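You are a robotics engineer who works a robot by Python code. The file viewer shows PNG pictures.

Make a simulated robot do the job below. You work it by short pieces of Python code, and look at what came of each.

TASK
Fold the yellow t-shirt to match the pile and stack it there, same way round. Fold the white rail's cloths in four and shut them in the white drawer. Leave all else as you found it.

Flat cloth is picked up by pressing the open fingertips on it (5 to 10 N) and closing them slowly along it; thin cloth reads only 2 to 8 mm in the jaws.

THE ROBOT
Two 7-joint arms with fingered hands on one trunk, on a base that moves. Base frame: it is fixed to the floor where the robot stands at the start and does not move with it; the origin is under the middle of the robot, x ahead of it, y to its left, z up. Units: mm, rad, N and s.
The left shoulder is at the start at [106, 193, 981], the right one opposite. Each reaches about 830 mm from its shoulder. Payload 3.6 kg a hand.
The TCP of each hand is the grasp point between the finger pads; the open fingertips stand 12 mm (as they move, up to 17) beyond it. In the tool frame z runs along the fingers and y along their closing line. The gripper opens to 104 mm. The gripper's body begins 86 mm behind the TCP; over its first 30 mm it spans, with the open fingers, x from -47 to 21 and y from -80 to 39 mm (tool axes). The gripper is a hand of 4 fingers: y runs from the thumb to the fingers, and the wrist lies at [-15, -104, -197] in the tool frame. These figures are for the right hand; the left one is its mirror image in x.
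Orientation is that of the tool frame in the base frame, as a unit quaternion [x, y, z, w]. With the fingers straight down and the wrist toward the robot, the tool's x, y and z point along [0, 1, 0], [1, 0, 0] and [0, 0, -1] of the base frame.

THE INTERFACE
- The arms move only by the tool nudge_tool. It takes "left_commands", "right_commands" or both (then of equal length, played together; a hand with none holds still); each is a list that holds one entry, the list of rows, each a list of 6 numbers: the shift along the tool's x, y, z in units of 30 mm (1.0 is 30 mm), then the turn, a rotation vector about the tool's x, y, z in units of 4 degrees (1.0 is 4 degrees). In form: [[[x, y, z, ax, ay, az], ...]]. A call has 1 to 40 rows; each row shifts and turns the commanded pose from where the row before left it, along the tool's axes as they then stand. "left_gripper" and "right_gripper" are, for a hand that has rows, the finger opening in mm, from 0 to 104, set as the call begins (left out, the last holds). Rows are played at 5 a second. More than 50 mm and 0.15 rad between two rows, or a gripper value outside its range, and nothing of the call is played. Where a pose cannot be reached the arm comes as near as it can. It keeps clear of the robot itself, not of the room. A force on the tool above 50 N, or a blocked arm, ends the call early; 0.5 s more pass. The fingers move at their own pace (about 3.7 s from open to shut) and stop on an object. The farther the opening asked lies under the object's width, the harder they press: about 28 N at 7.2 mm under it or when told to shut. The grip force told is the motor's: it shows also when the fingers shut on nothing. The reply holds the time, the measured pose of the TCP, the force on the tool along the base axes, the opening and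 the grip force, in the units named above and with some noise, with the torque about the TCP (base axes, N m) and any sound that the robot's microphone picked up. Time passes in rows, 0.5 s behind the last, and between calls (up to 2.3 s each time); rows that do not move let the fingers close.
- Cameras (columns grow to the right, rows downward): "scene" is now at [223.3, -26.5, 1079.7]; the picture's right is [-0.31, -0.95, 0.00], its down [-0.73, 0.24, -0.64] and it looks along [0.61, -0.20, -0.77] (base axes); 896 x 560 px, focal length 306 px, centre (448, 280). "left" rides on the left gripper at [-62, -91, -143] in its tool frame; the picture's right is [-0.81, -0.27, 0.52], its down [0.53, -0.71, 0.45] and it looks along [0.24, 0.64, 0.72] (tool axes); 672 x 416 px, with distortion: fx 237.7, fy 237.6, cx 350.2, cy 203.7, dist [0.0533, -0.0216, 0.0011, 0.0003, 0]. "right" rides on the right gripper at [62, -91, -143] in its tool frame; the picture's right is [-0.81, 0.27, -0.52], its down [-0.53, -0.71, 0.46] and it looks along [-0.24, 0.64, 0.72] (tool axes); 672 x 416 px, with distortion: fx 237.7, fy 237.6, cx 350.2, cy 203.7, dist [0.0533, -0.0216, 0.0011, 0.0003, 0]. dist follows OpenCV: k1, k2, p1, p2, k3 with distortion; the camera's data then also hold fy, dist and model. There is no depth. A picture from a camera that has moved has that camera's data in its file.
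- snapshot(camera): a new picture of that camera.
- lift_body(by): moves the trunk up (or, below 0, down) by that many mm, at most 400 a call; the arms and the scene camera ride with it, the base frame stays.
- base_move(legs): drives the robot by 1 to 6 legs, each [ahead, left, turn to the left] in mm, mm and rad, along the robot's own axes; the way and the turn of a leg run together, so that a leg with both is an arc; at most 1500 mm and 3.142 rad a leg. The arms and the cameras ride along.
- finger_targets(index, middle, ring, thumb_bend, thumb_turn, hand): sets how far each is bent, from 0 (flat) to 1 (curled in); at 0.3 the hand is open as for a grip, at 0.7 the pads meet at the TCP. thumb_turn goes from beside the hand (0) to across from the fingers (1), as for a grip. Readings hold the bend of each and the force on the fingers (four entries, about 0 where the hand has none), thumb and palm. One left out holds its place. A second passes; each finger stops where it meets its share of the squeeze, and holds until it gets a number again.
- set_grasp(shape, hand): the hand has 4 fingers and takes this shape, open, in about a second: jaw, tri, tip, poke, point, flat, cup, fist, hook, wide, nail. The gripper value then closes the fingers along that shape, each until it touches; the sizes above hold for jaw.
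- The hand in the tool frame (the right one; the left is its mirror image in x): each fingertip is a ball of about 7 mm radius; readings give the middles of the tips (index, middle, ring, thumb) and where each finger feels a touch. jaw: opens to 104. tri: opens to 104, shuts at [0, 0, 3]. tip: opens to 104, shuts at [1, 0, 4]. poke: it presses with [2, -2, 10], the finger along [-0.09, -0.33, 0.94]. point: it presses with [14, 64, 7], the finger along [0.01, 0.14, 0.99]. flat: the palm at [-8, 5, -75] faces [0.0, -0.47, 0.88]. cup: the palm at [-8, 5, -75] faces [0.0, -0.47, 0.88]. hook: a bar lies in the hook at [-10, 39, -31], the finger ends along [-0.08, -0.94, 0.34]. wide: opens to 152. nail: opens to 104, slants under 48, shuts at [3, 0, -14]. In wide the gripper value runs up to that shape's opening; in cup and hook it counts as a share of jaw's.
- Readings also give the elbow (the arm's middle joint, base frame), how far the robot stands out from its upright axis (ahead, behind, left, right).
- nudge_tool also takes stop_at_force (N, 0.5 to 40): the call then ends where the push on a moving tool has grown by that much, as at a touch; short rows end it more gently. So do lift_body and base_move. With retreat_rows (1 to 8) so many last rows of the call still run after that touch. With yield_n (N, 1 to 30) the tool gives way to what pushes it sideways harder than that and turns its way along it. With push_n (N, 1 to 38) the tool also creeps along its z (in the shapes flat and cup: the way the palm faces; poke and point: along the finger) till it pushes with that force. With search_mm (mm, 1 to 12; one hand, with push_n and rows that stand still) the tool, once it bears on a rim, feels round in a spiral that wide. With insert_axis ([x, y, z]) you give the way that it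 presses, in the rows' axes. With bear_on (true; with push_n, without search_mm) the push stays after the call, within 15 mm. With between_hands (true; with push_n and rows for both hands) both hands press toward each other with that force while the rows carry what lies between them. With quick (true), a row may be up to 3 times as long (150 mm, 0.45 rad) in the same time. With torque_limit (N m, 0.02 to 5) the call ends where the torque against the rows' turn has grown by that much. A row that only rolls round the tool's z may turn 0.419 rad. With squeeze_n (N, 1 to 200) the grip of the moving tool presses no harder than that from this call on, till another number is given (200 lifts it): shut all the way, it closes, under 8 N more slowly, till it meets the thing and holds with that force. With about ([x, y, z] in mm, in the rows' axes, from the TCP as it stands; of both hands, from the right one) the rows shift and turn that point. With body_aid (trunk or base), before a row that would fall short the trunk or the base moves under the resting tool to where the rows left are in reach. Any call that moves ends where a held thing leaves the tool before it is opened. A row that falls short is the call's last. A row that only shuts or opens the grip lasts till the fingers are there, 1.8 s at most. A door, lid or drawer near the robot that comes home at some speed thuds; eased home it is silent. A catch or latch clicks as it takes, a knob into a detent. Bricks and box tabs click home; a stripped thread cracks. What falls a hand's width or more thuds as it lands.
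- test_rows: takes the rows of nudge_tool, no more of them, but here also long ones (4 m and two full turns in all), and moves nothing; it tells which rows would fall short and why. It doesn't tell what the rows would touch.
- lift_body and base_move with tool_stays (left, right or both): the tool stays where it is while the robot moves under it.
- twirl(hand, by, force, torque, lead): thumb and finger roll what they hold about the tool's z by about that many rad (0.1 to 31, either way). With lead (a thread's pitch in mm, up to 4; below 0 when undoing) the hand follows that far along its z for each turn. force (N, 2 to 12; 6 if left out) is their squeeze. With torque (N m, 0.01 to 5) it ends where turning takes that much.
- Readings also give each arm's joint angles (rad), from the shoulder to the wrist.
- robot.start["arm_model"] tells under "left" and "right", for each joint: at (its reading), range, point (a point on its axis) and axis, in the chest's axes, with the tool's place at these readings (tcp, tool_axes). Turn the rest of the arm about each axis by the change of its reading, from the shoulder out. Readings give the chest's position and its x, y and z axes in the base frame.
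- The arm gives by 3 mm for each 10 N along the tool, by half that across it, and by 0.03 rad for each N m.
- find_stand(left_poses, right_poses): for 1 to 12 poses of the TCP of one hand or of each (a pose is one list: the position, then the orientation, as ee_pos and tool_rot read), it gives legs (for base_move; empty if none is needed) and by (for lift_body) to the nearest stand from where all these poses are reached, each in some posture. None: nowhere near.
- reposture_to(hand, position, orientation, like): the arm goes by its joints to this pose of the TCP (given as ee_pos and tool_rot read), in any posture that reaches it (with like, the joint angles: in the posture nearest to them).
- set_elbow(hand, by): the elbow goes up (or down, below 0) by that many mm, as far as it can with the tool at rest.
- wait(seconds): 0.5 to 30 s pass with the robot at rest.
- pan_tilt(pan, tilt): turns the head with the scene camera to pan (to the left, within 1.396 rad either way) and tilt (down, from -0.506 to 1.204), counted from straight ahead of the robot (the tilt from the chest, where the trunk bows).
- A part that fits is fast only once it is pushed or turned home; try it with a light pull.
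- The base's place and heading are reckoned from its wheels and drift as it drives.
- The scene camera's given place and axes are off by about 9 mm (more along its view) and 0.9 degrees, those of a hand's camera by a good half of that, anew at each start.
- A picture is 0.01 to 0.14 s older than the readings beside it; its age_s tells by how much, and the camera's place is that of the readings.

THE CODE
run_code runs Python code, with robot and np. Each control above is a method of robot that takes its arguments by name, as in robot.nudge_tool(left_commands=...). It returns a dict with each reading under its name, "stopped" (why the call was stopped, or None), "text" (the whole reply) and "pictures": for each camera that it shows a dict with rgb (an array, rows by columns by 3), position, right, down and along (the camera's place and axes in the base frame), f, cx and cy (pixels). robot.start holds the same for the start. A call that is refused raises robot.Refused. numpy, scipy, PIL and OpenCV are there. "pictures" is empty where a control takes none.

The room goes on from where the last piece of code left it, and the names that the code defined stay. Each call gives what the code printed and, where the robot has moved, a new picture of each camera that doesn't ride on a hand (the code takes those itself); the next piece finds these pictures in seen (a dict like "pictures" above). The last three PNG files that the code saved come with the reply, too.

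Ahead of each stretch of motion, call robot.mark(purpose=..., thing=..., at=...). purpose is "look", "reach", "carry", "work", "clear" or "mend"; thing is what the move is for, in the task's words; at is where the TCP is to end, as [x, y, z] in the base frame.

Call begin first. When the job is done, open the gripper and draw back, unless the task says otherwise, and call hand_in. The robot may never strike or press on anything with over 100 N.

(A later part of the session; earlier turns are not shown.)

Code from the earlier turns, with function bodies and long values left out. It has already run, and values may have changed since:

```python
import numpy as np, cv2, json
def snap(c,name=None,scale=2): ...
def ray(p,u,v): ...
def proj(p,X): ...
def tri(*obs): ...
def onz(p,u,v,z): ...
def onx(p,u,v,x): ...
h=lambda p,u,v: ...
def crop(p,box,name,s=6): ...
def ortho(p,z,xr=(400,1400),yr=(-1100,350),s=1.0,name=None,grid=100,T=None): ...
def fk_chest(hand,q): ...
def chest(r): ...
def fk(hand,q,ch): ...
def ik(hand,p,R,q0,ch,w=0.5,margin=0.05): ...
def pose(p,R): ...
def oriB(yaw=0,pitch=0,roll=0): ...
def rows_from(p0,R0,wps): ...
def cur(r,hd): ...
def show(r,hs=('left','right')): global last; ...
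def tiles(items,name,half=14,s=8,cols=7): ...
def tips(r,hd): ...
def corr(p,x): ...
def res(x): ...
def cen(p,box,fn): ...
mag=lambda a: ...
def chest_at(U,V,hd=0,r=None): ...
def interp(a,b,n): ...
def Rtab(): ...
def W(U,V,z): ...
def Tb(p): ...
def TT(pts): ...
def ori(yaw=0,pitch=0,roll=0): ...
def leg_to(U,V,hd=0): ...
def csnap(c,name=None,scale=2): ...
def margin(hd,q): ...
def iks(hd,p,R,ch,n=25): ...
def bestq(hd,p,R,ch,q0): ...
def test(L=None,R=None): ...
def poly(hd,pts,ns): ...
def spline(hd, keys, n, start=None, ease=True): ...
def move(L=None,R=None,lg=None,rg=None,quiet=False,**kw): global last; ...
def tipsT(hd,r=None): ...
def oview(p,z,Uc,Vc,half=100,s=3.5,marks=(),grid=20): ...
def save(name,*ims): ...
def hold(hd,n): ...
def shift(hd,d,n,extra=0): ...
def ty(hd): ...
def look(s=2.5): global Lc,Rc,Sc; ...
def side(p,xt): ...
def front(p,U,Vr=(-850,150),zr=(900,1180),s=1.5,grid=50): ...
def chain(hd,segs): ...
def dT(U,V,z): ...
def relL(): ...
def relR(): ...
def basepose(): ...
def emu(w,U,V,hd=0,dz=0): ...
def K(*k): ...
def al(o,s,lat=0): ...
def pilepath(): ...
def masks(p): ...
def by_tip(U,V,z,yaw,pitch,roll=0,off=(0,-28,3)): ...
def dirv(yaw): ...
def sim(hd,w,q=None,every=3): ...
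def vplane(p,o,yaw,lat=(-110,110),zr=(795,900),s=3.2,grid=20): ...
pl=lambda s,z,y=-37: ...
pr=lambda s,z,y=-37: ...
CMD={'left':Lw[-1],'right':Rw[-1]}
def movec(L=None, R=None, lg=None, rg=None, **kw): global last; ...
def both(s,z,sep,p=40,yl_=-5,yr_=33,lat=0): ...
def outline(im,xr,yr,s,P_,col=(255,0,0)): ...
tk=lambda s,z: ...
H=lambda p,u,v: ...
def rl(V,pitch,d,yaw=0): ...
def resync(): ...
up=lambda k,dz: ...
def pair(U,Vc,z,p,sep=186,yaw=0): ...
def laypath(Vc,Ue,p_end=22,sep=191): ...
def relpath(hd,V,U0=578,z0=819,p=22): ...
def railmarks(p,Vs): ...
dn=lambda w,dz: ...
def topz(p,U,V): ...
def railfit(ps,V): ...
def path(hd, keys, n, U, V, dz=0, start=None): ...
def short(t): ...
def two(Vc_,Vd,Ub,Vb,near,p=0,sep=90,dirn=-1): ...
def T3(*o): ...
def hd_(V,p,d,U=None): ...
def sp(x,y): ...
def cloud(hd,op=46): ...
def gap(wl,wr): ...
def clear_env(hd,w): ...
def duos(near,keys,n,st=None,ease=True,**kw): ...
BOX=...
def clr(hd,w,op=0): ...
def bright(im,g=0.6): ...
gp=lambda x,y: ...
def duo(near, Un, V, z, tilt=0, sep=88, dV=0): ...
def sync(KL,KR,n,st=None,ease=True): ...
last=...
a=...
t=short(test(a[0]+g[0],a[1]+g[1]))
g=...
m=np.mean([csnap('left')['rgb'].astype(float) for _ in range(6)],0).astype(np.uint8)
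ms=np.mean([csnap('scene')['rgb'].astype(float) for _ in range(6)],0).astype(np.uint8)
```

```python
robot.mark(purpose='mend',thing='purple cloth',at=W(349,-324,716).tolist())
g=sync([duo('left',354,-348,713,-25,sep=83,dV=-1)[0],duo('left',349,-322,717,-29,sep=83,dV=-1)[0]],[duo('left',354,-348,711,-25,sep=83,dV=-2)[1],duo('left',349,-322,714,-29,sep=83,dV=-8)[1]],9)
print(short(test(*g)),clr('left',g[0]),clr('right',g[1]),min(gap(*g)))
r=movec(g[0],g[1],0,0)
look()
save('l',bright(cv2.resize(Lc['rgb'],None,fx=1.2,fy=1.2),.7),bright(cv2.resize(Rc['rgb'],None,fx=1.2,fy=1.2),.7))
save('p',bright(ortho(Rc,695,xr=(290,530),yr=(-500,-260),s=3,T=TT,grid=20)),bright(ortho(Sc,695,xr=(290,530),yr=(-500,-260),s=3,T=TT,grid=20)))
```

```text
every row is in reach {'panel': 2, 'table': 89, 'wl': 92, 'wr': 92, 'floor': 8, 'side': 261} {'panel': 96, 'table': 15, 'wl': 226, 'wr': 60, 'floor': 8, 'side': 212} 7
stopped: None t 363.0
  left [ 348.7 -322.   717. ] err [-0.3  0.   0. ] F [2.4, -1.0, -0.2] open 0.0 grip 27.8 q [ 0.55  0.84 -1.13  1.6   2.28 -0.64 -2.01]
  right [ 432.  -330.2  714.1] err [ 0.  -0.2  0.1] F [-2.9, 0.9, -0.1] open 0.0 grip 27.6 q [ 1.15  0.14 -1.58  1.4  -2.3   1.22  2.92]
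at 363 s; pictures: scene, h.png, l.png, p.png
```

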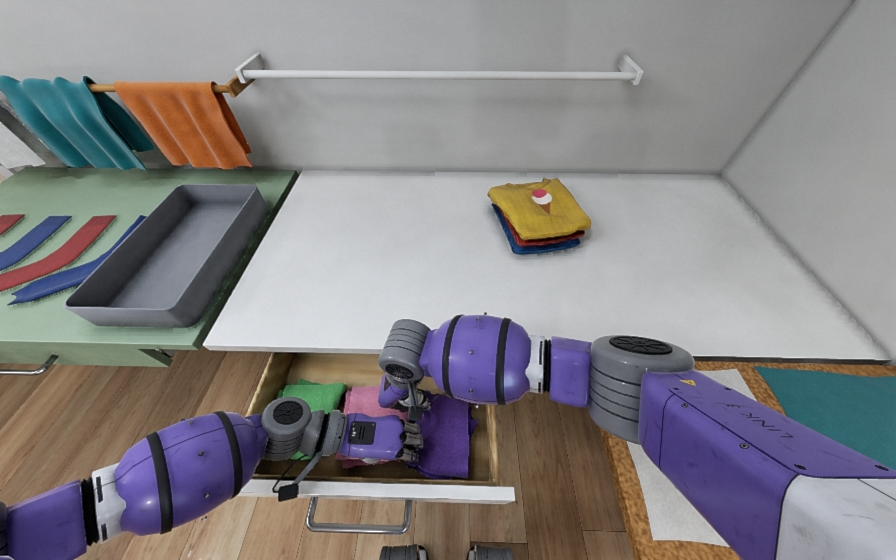

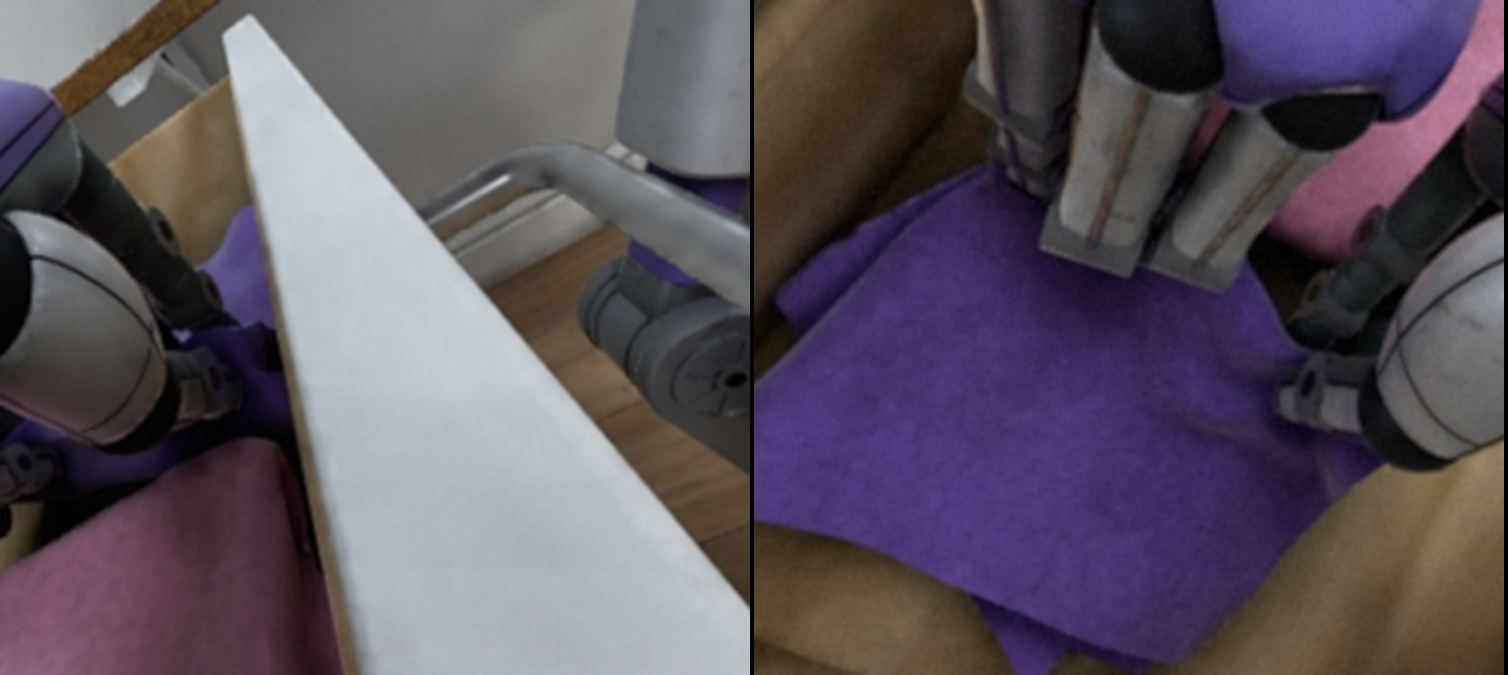

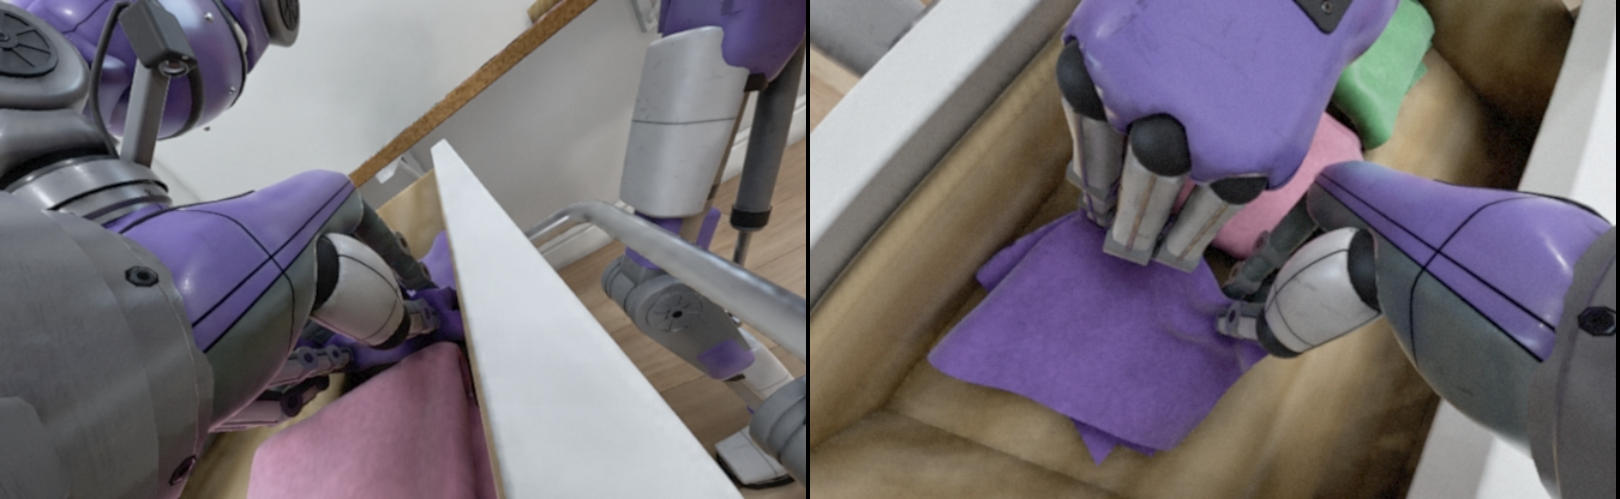

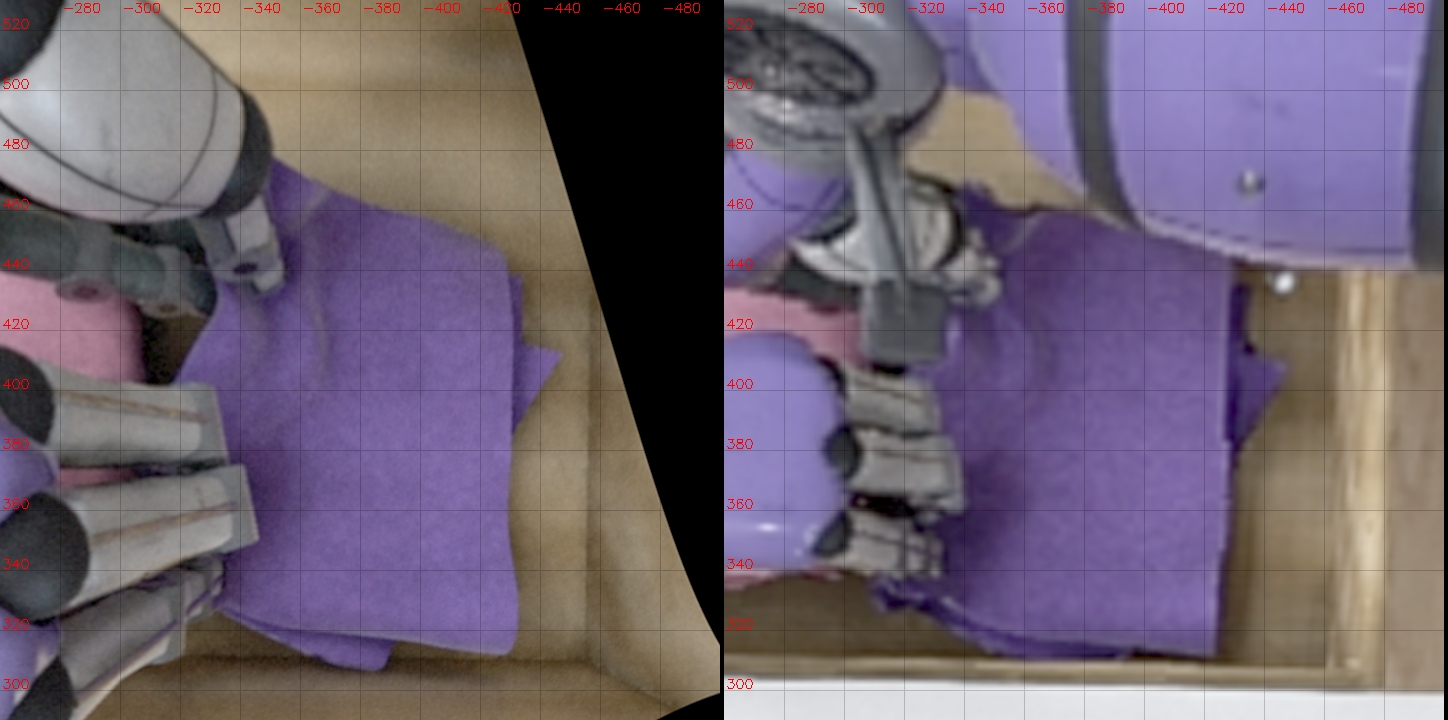

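```python
look();show(last);print({k:Tb(v[0]) for k,v in CMD.items()})
for tl,z in ((-42,747),(-38,742),(-35,738)):
    g=duos('left',[(353,-332,z,tl)],7,sep=82,dV=-2)
    print(tl,z,short(test(*g)),clr('left',g[0]),clr('right',g[1]),min(gap(*g)))
save('p',bright(ortho(Rc,695,xr=(290,530),yr=(-500,-260),s=3,T=TT,grid=20)),bright(ortho(Sc,695,xr=(290,530),yr=(-500,-260),s=3,T=TT,grid=20)))
```

```text
stopped: None t 363.0
left T [ 348.7 -322.   717. ] F [2.4, -1.0, -0.2] open 0.0 grip 27.8 ff [0.0, 0.0, 0.0, 0.1, 0.0, 0.1] elbow [ 204.9   24.5 1021. ] q [0.552, 0.845, -1.131, 1.604, 2.279, -0.641, -2.011]
right T [ 432.  -330.2  714.1] F [-2.9, 0.9, -0.1] open 0.0 grip 27.6 ff [0.0, 0.0, 0.0, 0.0, 0.0, 0.1] elbow [ 367.4 -591.7 1020. ] q [1.147, 0.138, -1.581, 1.405, -2.3, 1.216, 2.922]
   left joints allow a turn about the tool's z of: [1.396, -2.269]
   right joints allow a turn about the tool's z of: [0.349, -1.047]
   trunk travel left (down, up): [-468.0, 68.0]
   robot x, y, heading: [158.6, -359.5, 0.163]
   stands out: [400.0, 260.0, 480.0, 270.0]
   chest position: [190.6, -357.2, 1248.4]
   chest axes: [[0.9232, 0.1497, -0.3541], [-0.1601, 0.9871, -0.0001], [0.3495, 0.0568, 0.9352]]
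   head pan, tilt: [0.0, 0.902]
{'left': array([ 349., -322.,  717.]), 'right': array([ 432., -330.,  714.])}
-42 747 every row is in reach {'panel': 0, 'table': 84, 'wl': 73, 'wr': 111, 'floor': 23, 'side': 280} {'panel': 103, 'table': 21, 'wl': 213, 'wr': 87, 'floor': 20, 'side': 255} 6
-38 742 every row is in reach {'panel': 2, 'table': 86, 'wl': 83, 'wr': 110, 'floor': 22, 'side': 279} {'panel': 103, 'table': 22, 'wl': 222, 'wr': 86, 'floor': 20, 'side': 255} 6
-35 738 every row is in reach {'panel': 3, 'table': 88, 'wl': 91, 'wr': 110, 'floor': 22, 'side': 279} {'panel': 103, 'table': 22, 'wl': 226, 'wr': 86, 'floor': 19, 'side': 255} 6
at 363 s; pictures: scene, h.png, p.png
```

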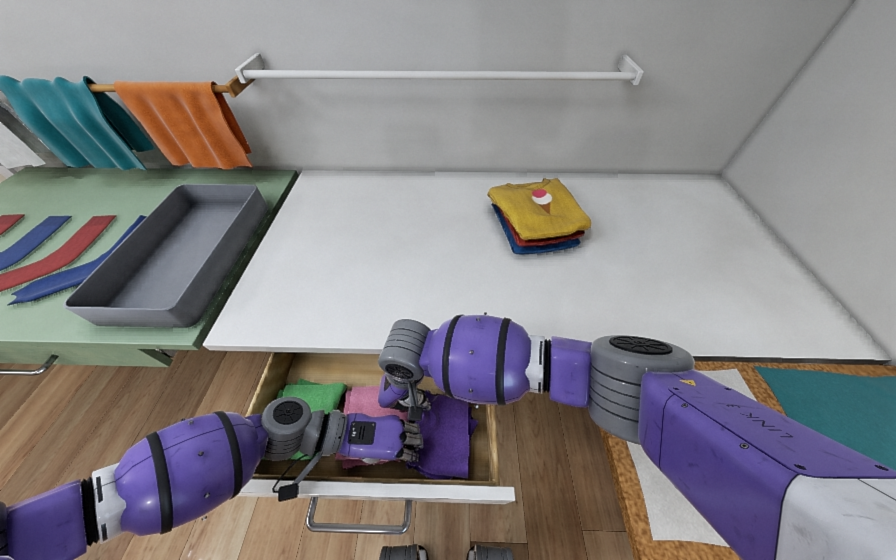

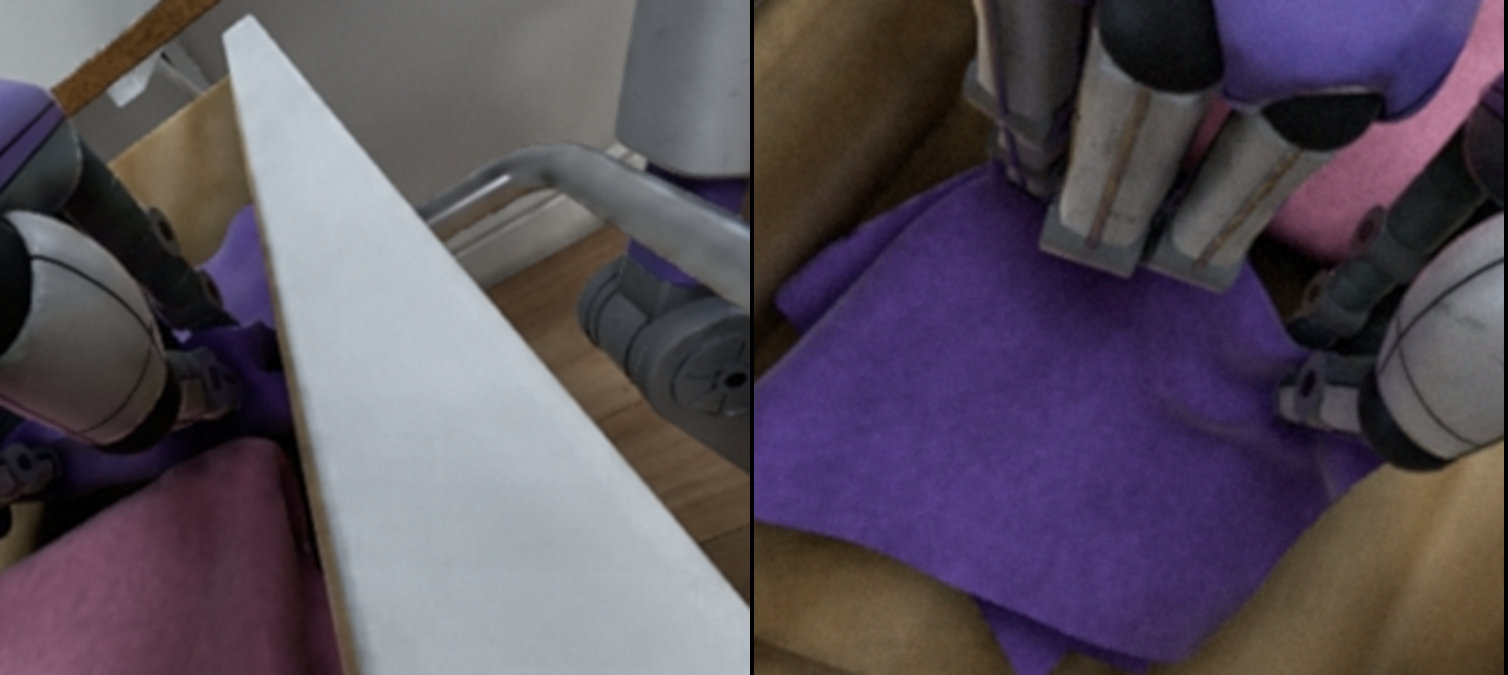

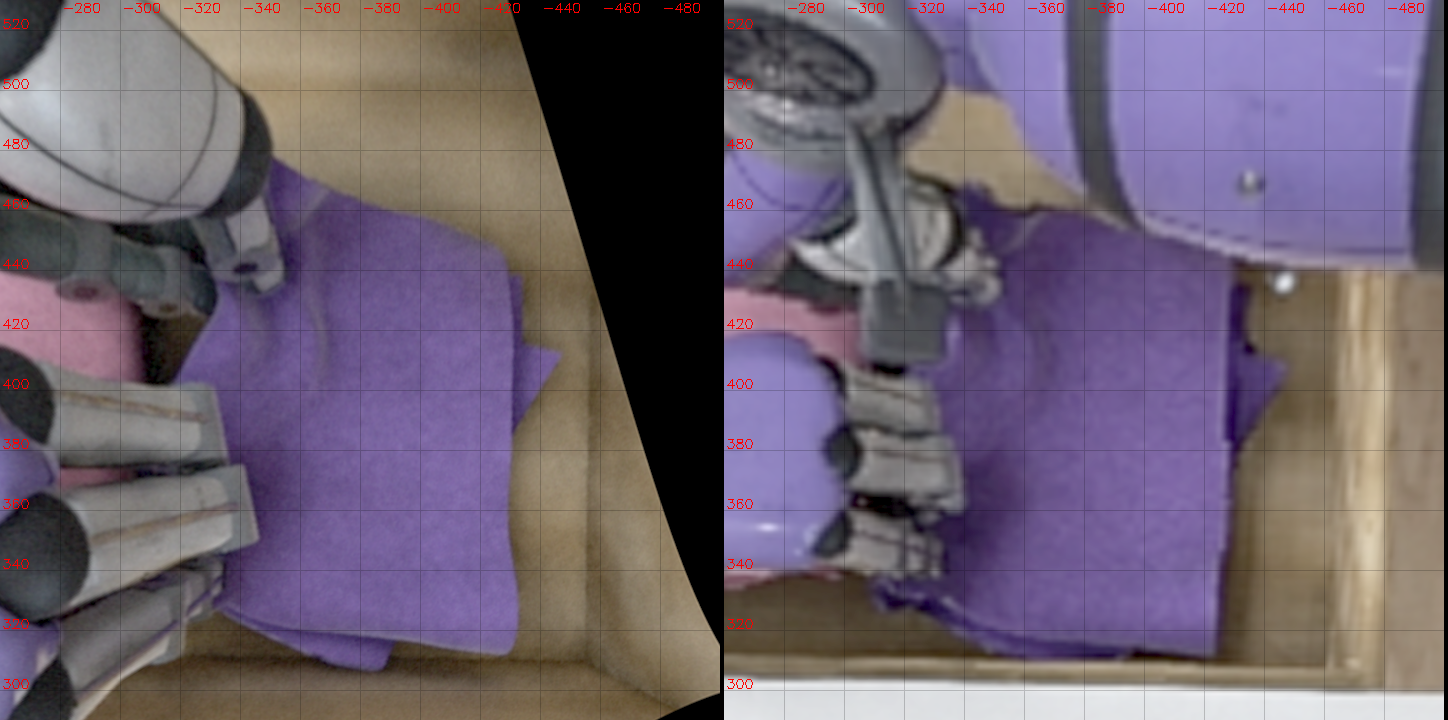

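```python
robot.mark(purpose='mend',thing='purple cloth',at=W(355,-334,752).tolist())
g=duos('left',[(352,-327,737,-33),(356,-334,752,-40)],8,sep=82,dV=-1)
print(clr('left',g[0]),clr('right',g[1]))
r=movec(g[0],g[1],0,0)
look()
save('l',bright(cv2.resize(Lc['rgb'],None,fx=1.2,fy=1.2),.7),bright(cv2.resize(Rc['rgb'],None,fx=1.2,fy=1.2),.7))
save('p',bright(ortho(Rc,695,xr=(290,530),yr=(-500,-260),s=3,T=TT,grid=20)),bright(ortho(Sc,695,xr=(290,530),yr=(-500,-260),s=3,T=TT,grid=20)))
```

```text
{'panel': 5, 'table': 84, 'wl': 84, 'wr': 108, 'floor': 25, 'side': 277} {'panel': 103, 'table': 20, 'wl': 222, 'wr': 88, 'floor': 22, 'side': 256}
stopped: None t 365.0
  left [ 354.5 -334.   752.1] err [-1.5  0.   0.1] F [0.9, 0.3, 0.1] open 0.0 grip 28.0 q [ 0.5   0.82 -1.03  1.57  2.46 -0.8  -2.17]
  right [ 437.9 -335.9  751.7] err [-0.1 -0.9 -0.3] F [-1.3, 0.6, -1.1] open 0.0 grip 28.3 q [ 1.23  0.04 -1.6   1.37 -2.27  1.45  2.98]
at 365 s; pictures: scene, h.png, l.png, p.png
```

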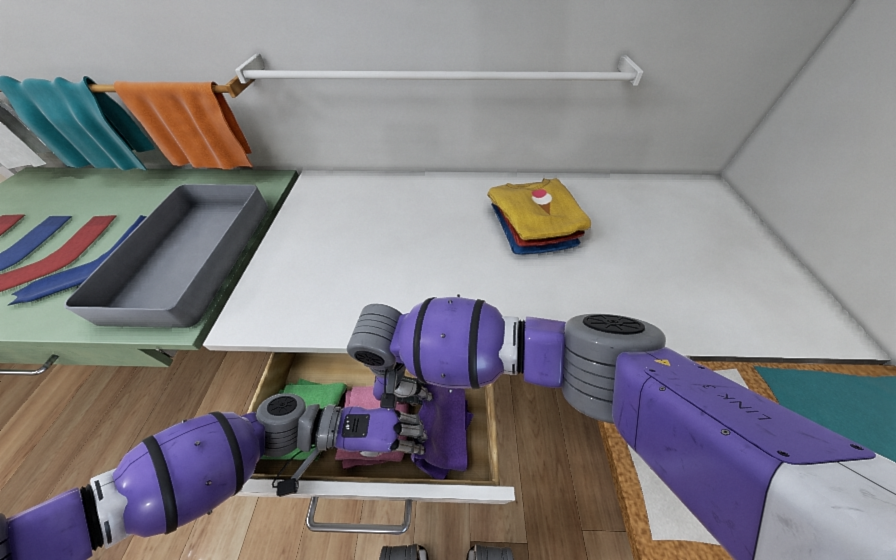

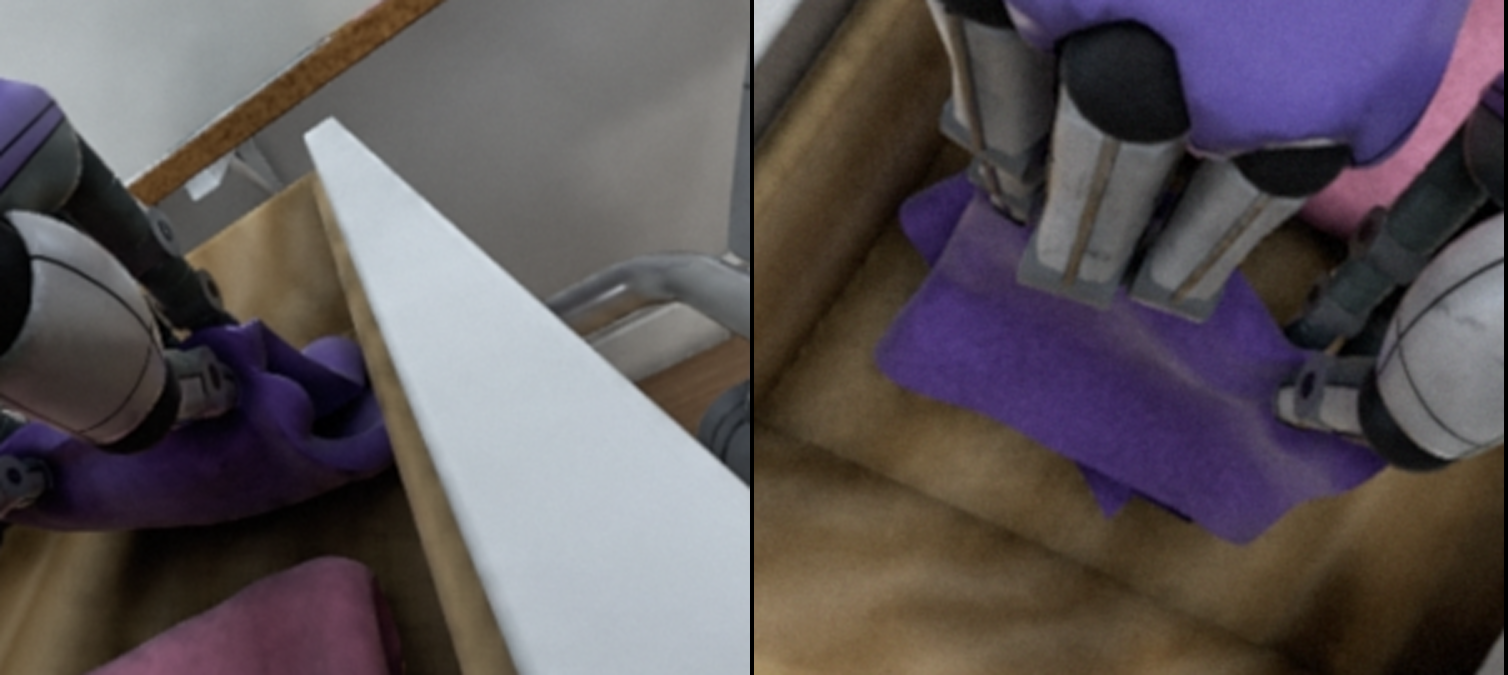

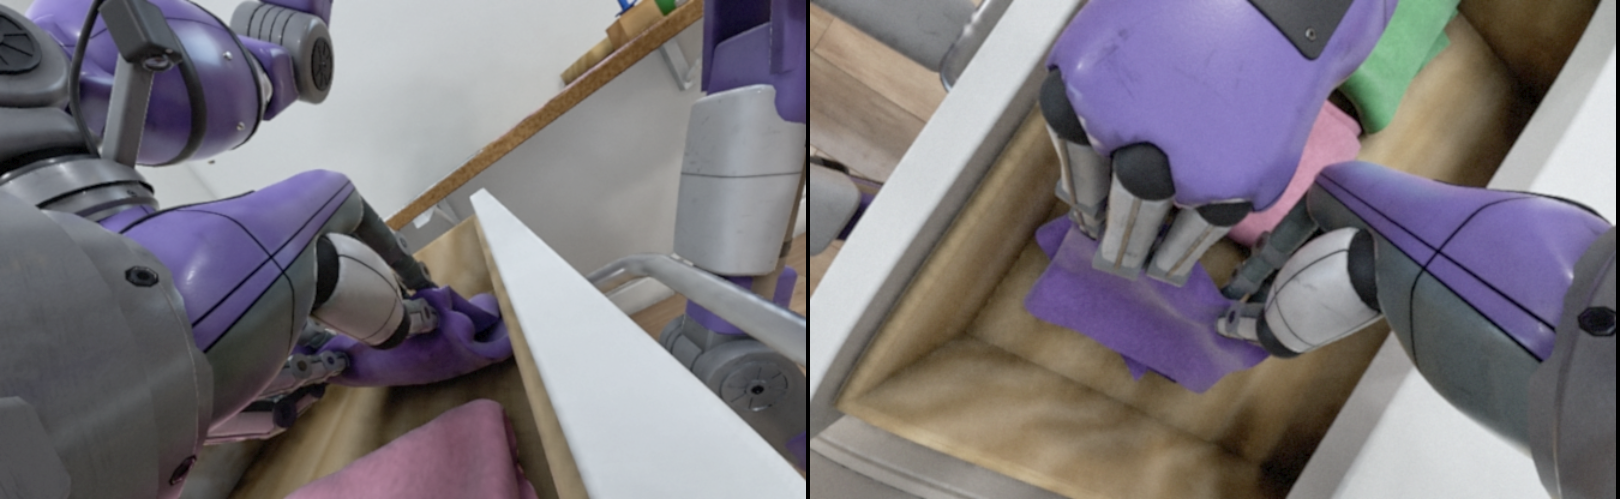

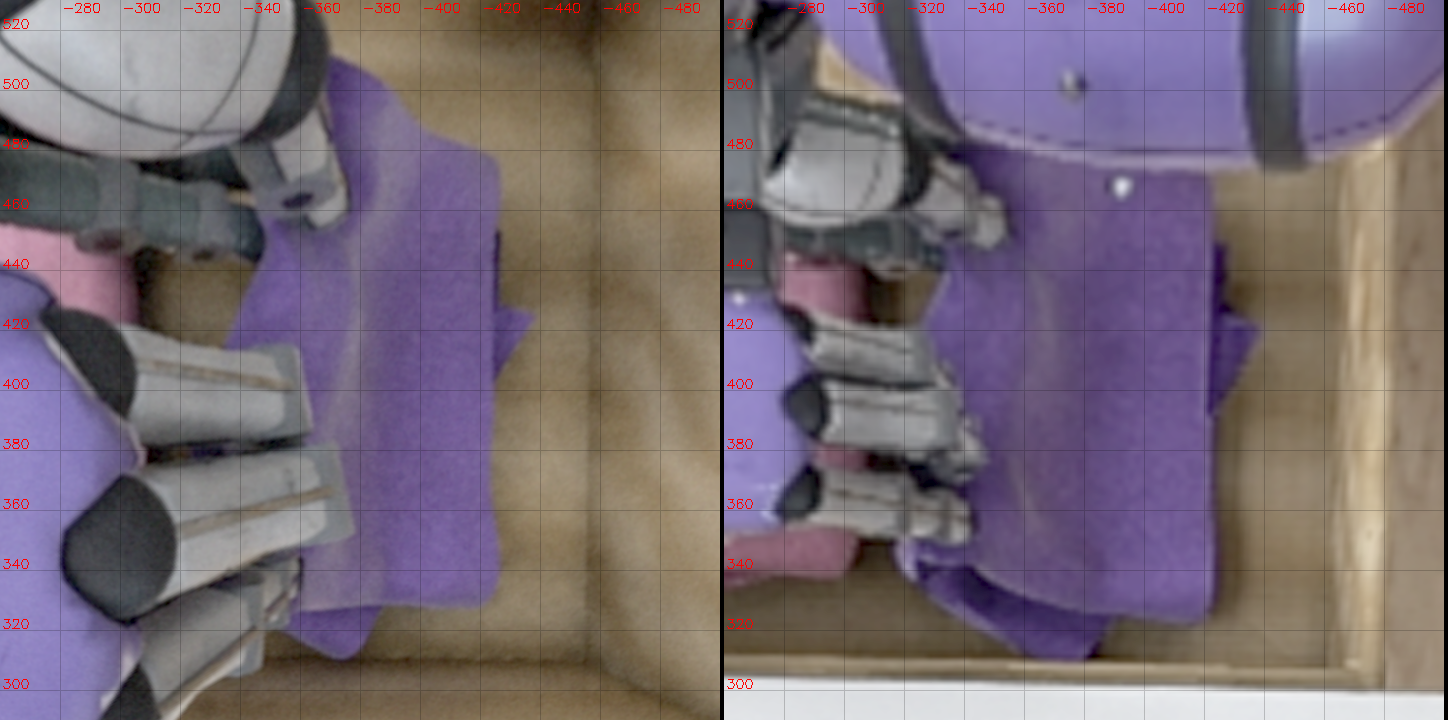

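```python
resync()
robot.mark(purpose='mend',thing='purple cloth',at=W(358,-552,825).tolist())
a=duos('left',[(357,-365,800,-25),(358,-430,832,-10),(358,-510,842,-4),(358,-555,838,-10)],16,sep=83,dV=-1)
g=duos('left',[(359,-545,805,-30),(359,-515,781,-40),(359,-455,780,-40),(359,-425,768,-40),(359,-400,749,-38),(358,-380,726,-31),(358,-362,709,-23),(358,-348,704,-21)],22,st=(a[0][-1],a[1][-1]),sep=83,dV=-1)
t=short(test(a[0]+g[0],a[1]+g[1]));print(t)
print(clr('left',a[0]+g[0]),clr('right',a[1]+g[1]))
if t.startswith('every'):
    r=movec(a[0],a[1],0,0)
look()
save('l',bright(cv2.resize(Lc['rgb'],None,fx=1.2,fy=1.2),.8),bright(cv2.resize(Rc['rgb'],None,fx=1.2,fy=1.2),.8))
```

```text
every row is in reach
{'panel': 6, 'table': 83, 'wl': 100, 'wr': 4, 'floor': 8, 'side': 61} {'panel': 98, 'table': 13, 'wl': 231, 'wr': 11, 'floor': 8, 'side': 58}
stopped: None t 368.8
  left [ 358.7 -555.3  838.8] err [ 0.7 -0.3  0.8] F [0.5, 0.4, 0.1] open 0.0 grip 28.3 q [ 1.07  0.3  -1.49  1.92  0.75 -0.84 -0.02]
  right [ 441.3 -556.1  838.1] err [ 0.3 -0.1  0.1] F [-1.1, 0.1, -0.4] open 0.0 grip 28.3 q [ 1.05  1.05 -1.17  2.03 -1.78  1.04  2.39]
at 369 s; pictures: scene, h.png, l.png
```

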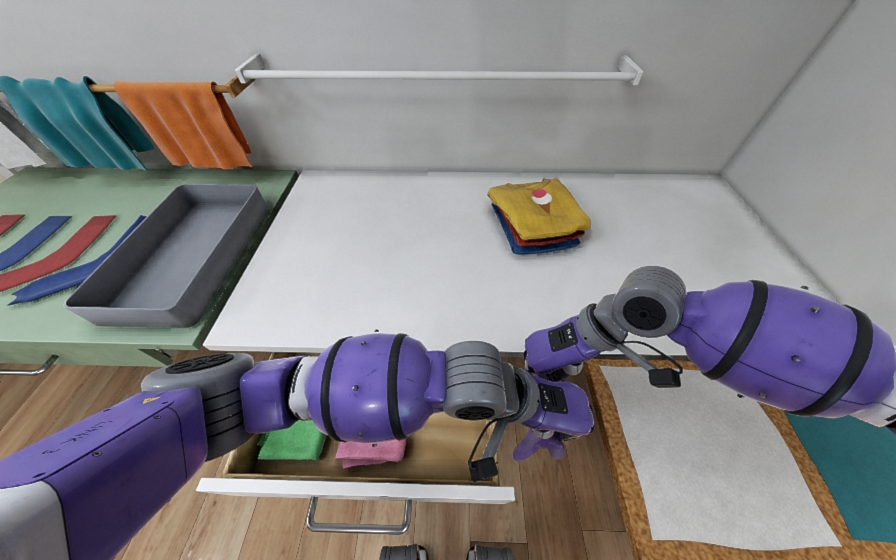

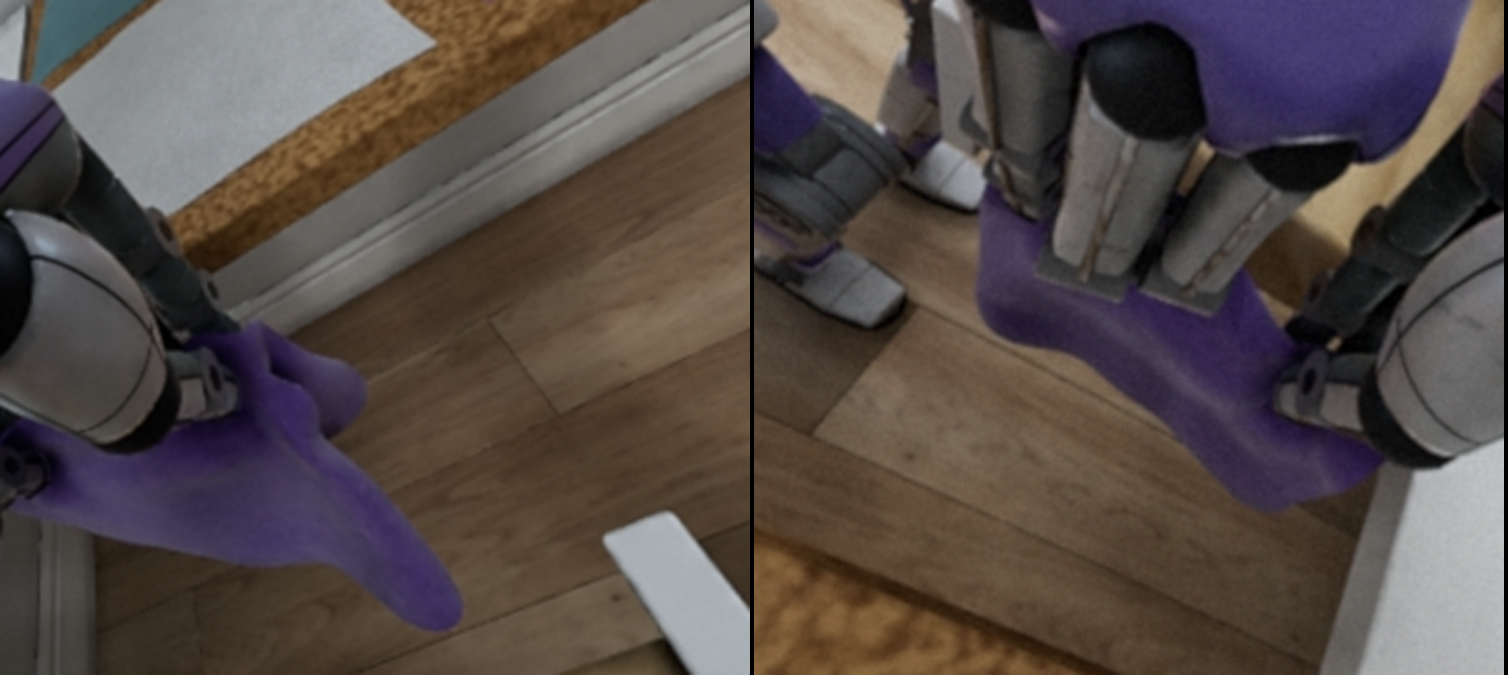

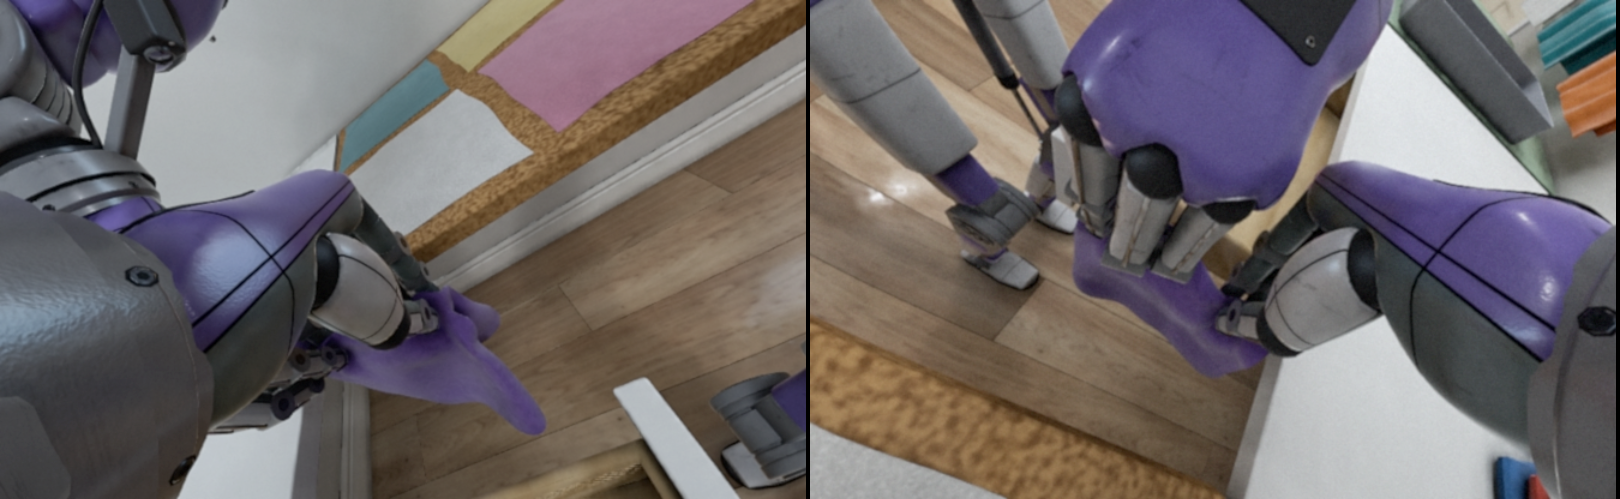

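```python
ms=np.mean([csnap('scene')['rgb'].astype(float) for _ in range(6)],0).astype(np.uint8)
m=np.mean([csnap('left')['rgb'].astype(float) for _ in range(6)],0).astype(np.uint8)
save('g',bright(cv2.resize(ms[370:480,485:605],None,fx=6,fy=6,interpolation=cv2.INTER_CUBIC),.6),bright(cv2.resize(m[220:385,260:470],None,fx=4,fy=4,interpolation=cv2.INTER_CUBIC),.6))
print('leading tube end',T3((Sc,518,457),(Lc,270+440/2.5,110+622/2.5)))
print('trailing tube end',T3((Sc,559,456),(Lc,270+350/2.5,110+392/2.5)))
```

```text
leading tube end (array([ 341.9, -500.6,  748.1]), [9.8, 9.8])
trailing tube end (array([ 343.5, -585.7,  728.4]), [2.5, 2.5])
at 372 s; pictures: g.png
```

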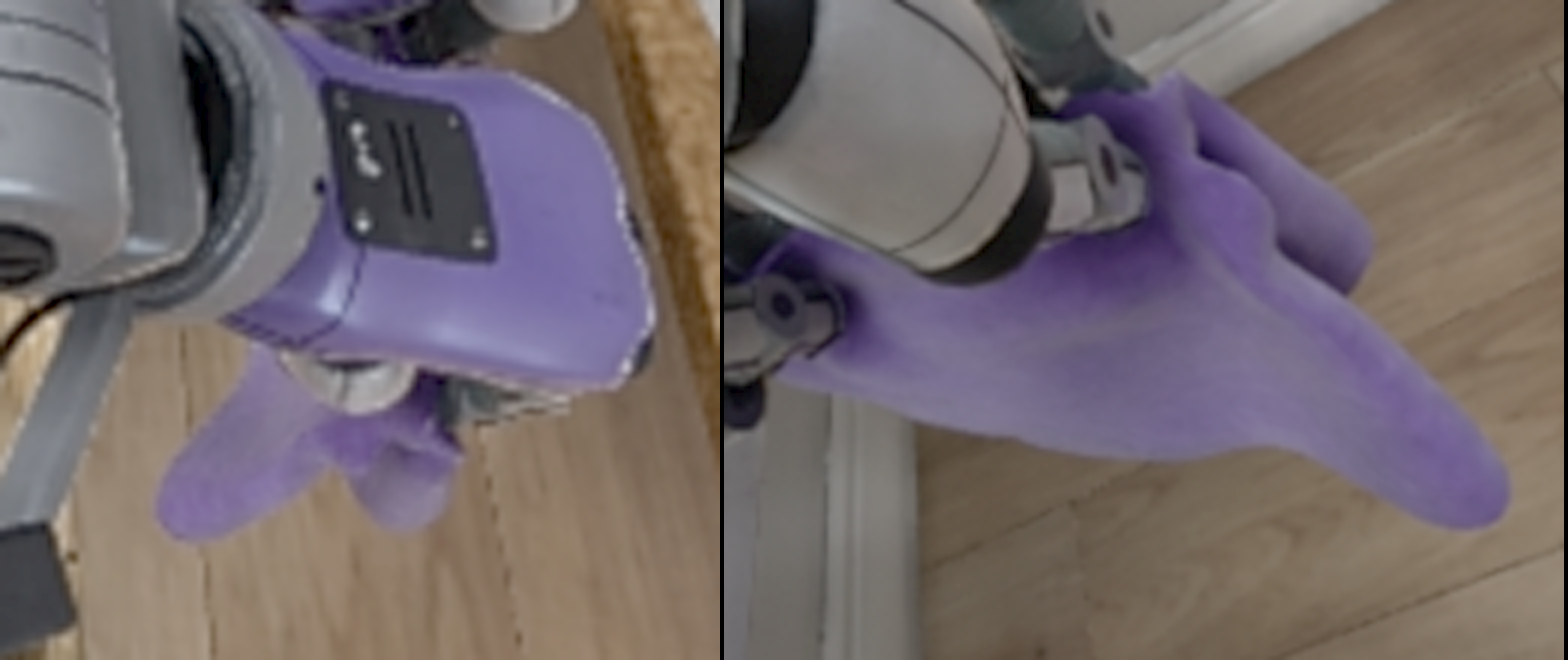

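```python
resync()
def duo2(Un,V,z,tl,tr,sep=83,dV=-1,dz=0): return (Un,V,z,-90,-tl),(Un+sep,V+dV,z+dz,90,tr)
def duos2(keys,n,st=None,ease=True):
    ks=[duo2(*k) for k in keys];return sync([k[0] for k in ks],[k[1] for k in ks],n,st=st,ease=ease)
g1=duos2([(360,-552,812,-34,-28),(360,-530,787,-48,-38)],8)
g2=duos2([(360,-500,781,-48,-38),(360,-445,781,-48,-38)],12,st=(g1[0][-1],g1[1][-1]),ease=False)
g3=duos2([(360,-420,769,-45,-38),(360,-398,750,-39,-36),(360,-378,728,-32,-31),(360,-352,718,-28,-28)],13,st=(g2[0][-1],g2[1][-1]))
print(short(test(g1[0]+g2[0]+g3[0],g1[1]+g2[1]+g3[1])))
for g in (g1,g2,g3): print(clr('left',g[0]),clr('right',g[1]),min(gap(*g)))
# thumb outline from the left camera image: lowest point of the thumb at 48 deg lean
for px in ((236,385),(205,425),(175,428),(130,452),(90,440),(0,380)):
    o,d=ray(Lc,270+px[0]/2.5,110+px[1]/2.5);p,R=cur(last,'left');ot=R.T@(o-p);dt=R.T@d
    out=[]
    for x in (-8,0,12):
        q=ot+dt*(x-ot[0])/dt[0];a_=np.radians(48);out.append((round(q[1]),round(q[2]),round(-q[2]*np.cos(a_)+q[1]*np.sin(a_))))
    print(px,out)
```

```text
every row is in reach
{'panel': 19, 'table': 82, 'wl': 255, 'wr': 3, 'floor': 73, 'side': 59} {'panel': 115, 'table': 15, 'wl': 420, 'wr': 40, 'floor': 105, 'side': 57} 7
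{'panel': 13, 'table': 80, 'wl': 172, 'wr': 0, 'floor': 66, 'side': 89} {'panel': 114, 'table': 15, 'wl': 339, 'wr': 12, 'floor': 83, 'side': 74} 7
{'panel': 5, 'table': 80, 'wl': 121, 'wr': 24, 'floor': 21, 'side': 172} {'panel': 114, 'table': 14, 'wl': 251, 'wr': 24, 'floor': 21, 'side': 153} 7
(236, 385) [(-21, -6, -12), (-10, 15, -18), (6, 47, -27)]
(205, 425) [(-39, -32, -7), (-31, -15, -13), (-18, 11, -21)]
(175, 428) [(-43, -46, -1), (-35, -31, -5), (-24, -8, -12)]
(130, 452) [(-51, -64, 5), (-45, -51, 1), (-35, -32, -5)]
(90, 440) [(-51, -74, 11), (-45, -63, 9), (-35, -46, 5)]
(0, 380) [(-46, -91, 27), (-39, -83, 27), (-28, -71, 26)]
at 372 s; pictures: scene
```

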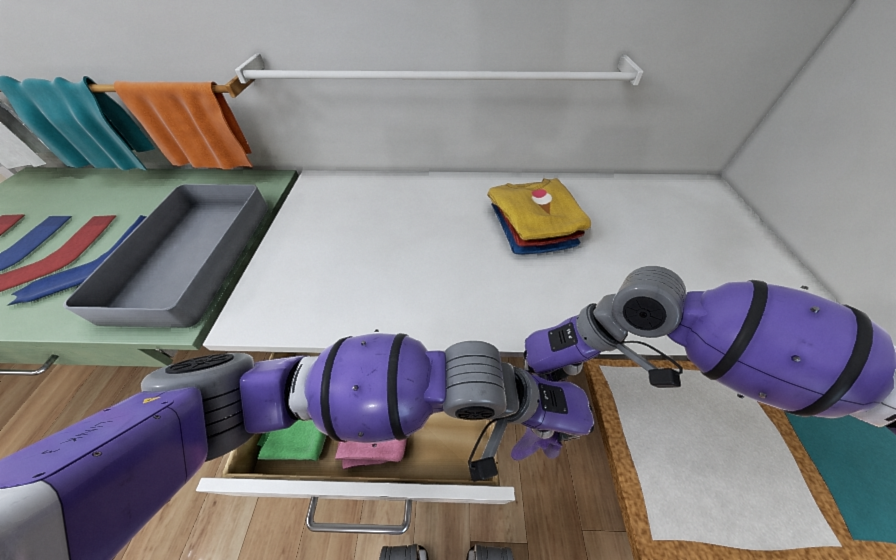

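```python
robot.mark(purpose='mend',thing='purple cloth',at=W(360,-352,718).tolist())
r=movec(g1[0],g1[1],0,0)
if r is not None and r['stopped'] is None:
    r=movec(g2[0],g2[1],0,0,stop_at_force=8)
    Lm=csnap('left');Rm=csnap('right')
    if r is not None and r['stopped'] is None:
        r=movec(g3[0],g3[1],0,0)
look()
save('m',bright(cv2.resize(Lm['rgb'],None,fx=1.2,fy=1.2),.7),bright(cv2.resize(Rm['rgb'],None,fx=1.2,fy=1.2),.7))
save('p',bright(ortho(Rc,695,xr=(290,530),yr=(-500,-260),s=3,T=TT,grid=20)),bright(ortho(Sc,695,xr=(290,530),yr=(-500,-260),s=3,T=TT,grid=20)))
```

```text
stopped: None t 373.9
  left [ 360.5 -529.2  786.5] err [ 0.5  0.8 -0.5] F [0.9, 0.1, 0.3] open 0.0 grip 27.9 q [ 1.27  0.36 -2.16  1.52  0.96  0.63 -0.14]
  right [ 443.2 -530.9  787.5] err [0.2 0.1 0.5] F [-0.9, -0.3, -0.7] open 0.0 grip 28.0 q [ 1.14  0.67 -1.4   1.9  -2.26  1.47  2.78]
stopped: None t 378.1
  left [ 359.5 -444.5  781.5] err [-0.5  0.5  0.5] F [0.8, -0.3, 1.3] open 0.0 grip 28.1 q [ 1.29  0.55 -2.22  1.57  0.79  0.74 -0.04]
  right [ 442.3 -445.5  781. ] err [-0.7  0.5  0. ] F [-0.9, -0.2, -0.1] open 0.0 grip 28.0 q [ 1.15  0.41 -1.43  1.75 -2.3   1.53  2.87]
stopped: None t 381.7
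  left [ 359.8 -351.3  718.6] err [-0.2  0.7  0.6] F [0.5, -0.1, 0.2] open 0.0 grip 27.9 q [ 1.33  0.7  -2.26  1.61  0.64  0.47  0.05]
  right [ 442.5 -353.   717.8] err [-0.5  0.  -0.2] F [-0.9, 0.2, -0.6] open 0.0 grip 28.2 q [ 1.07  0.2  -1.44  1.45 -2.35  1.27  2.82]
at 382 s; pictures: scene, h.png, m.png, p.png
```

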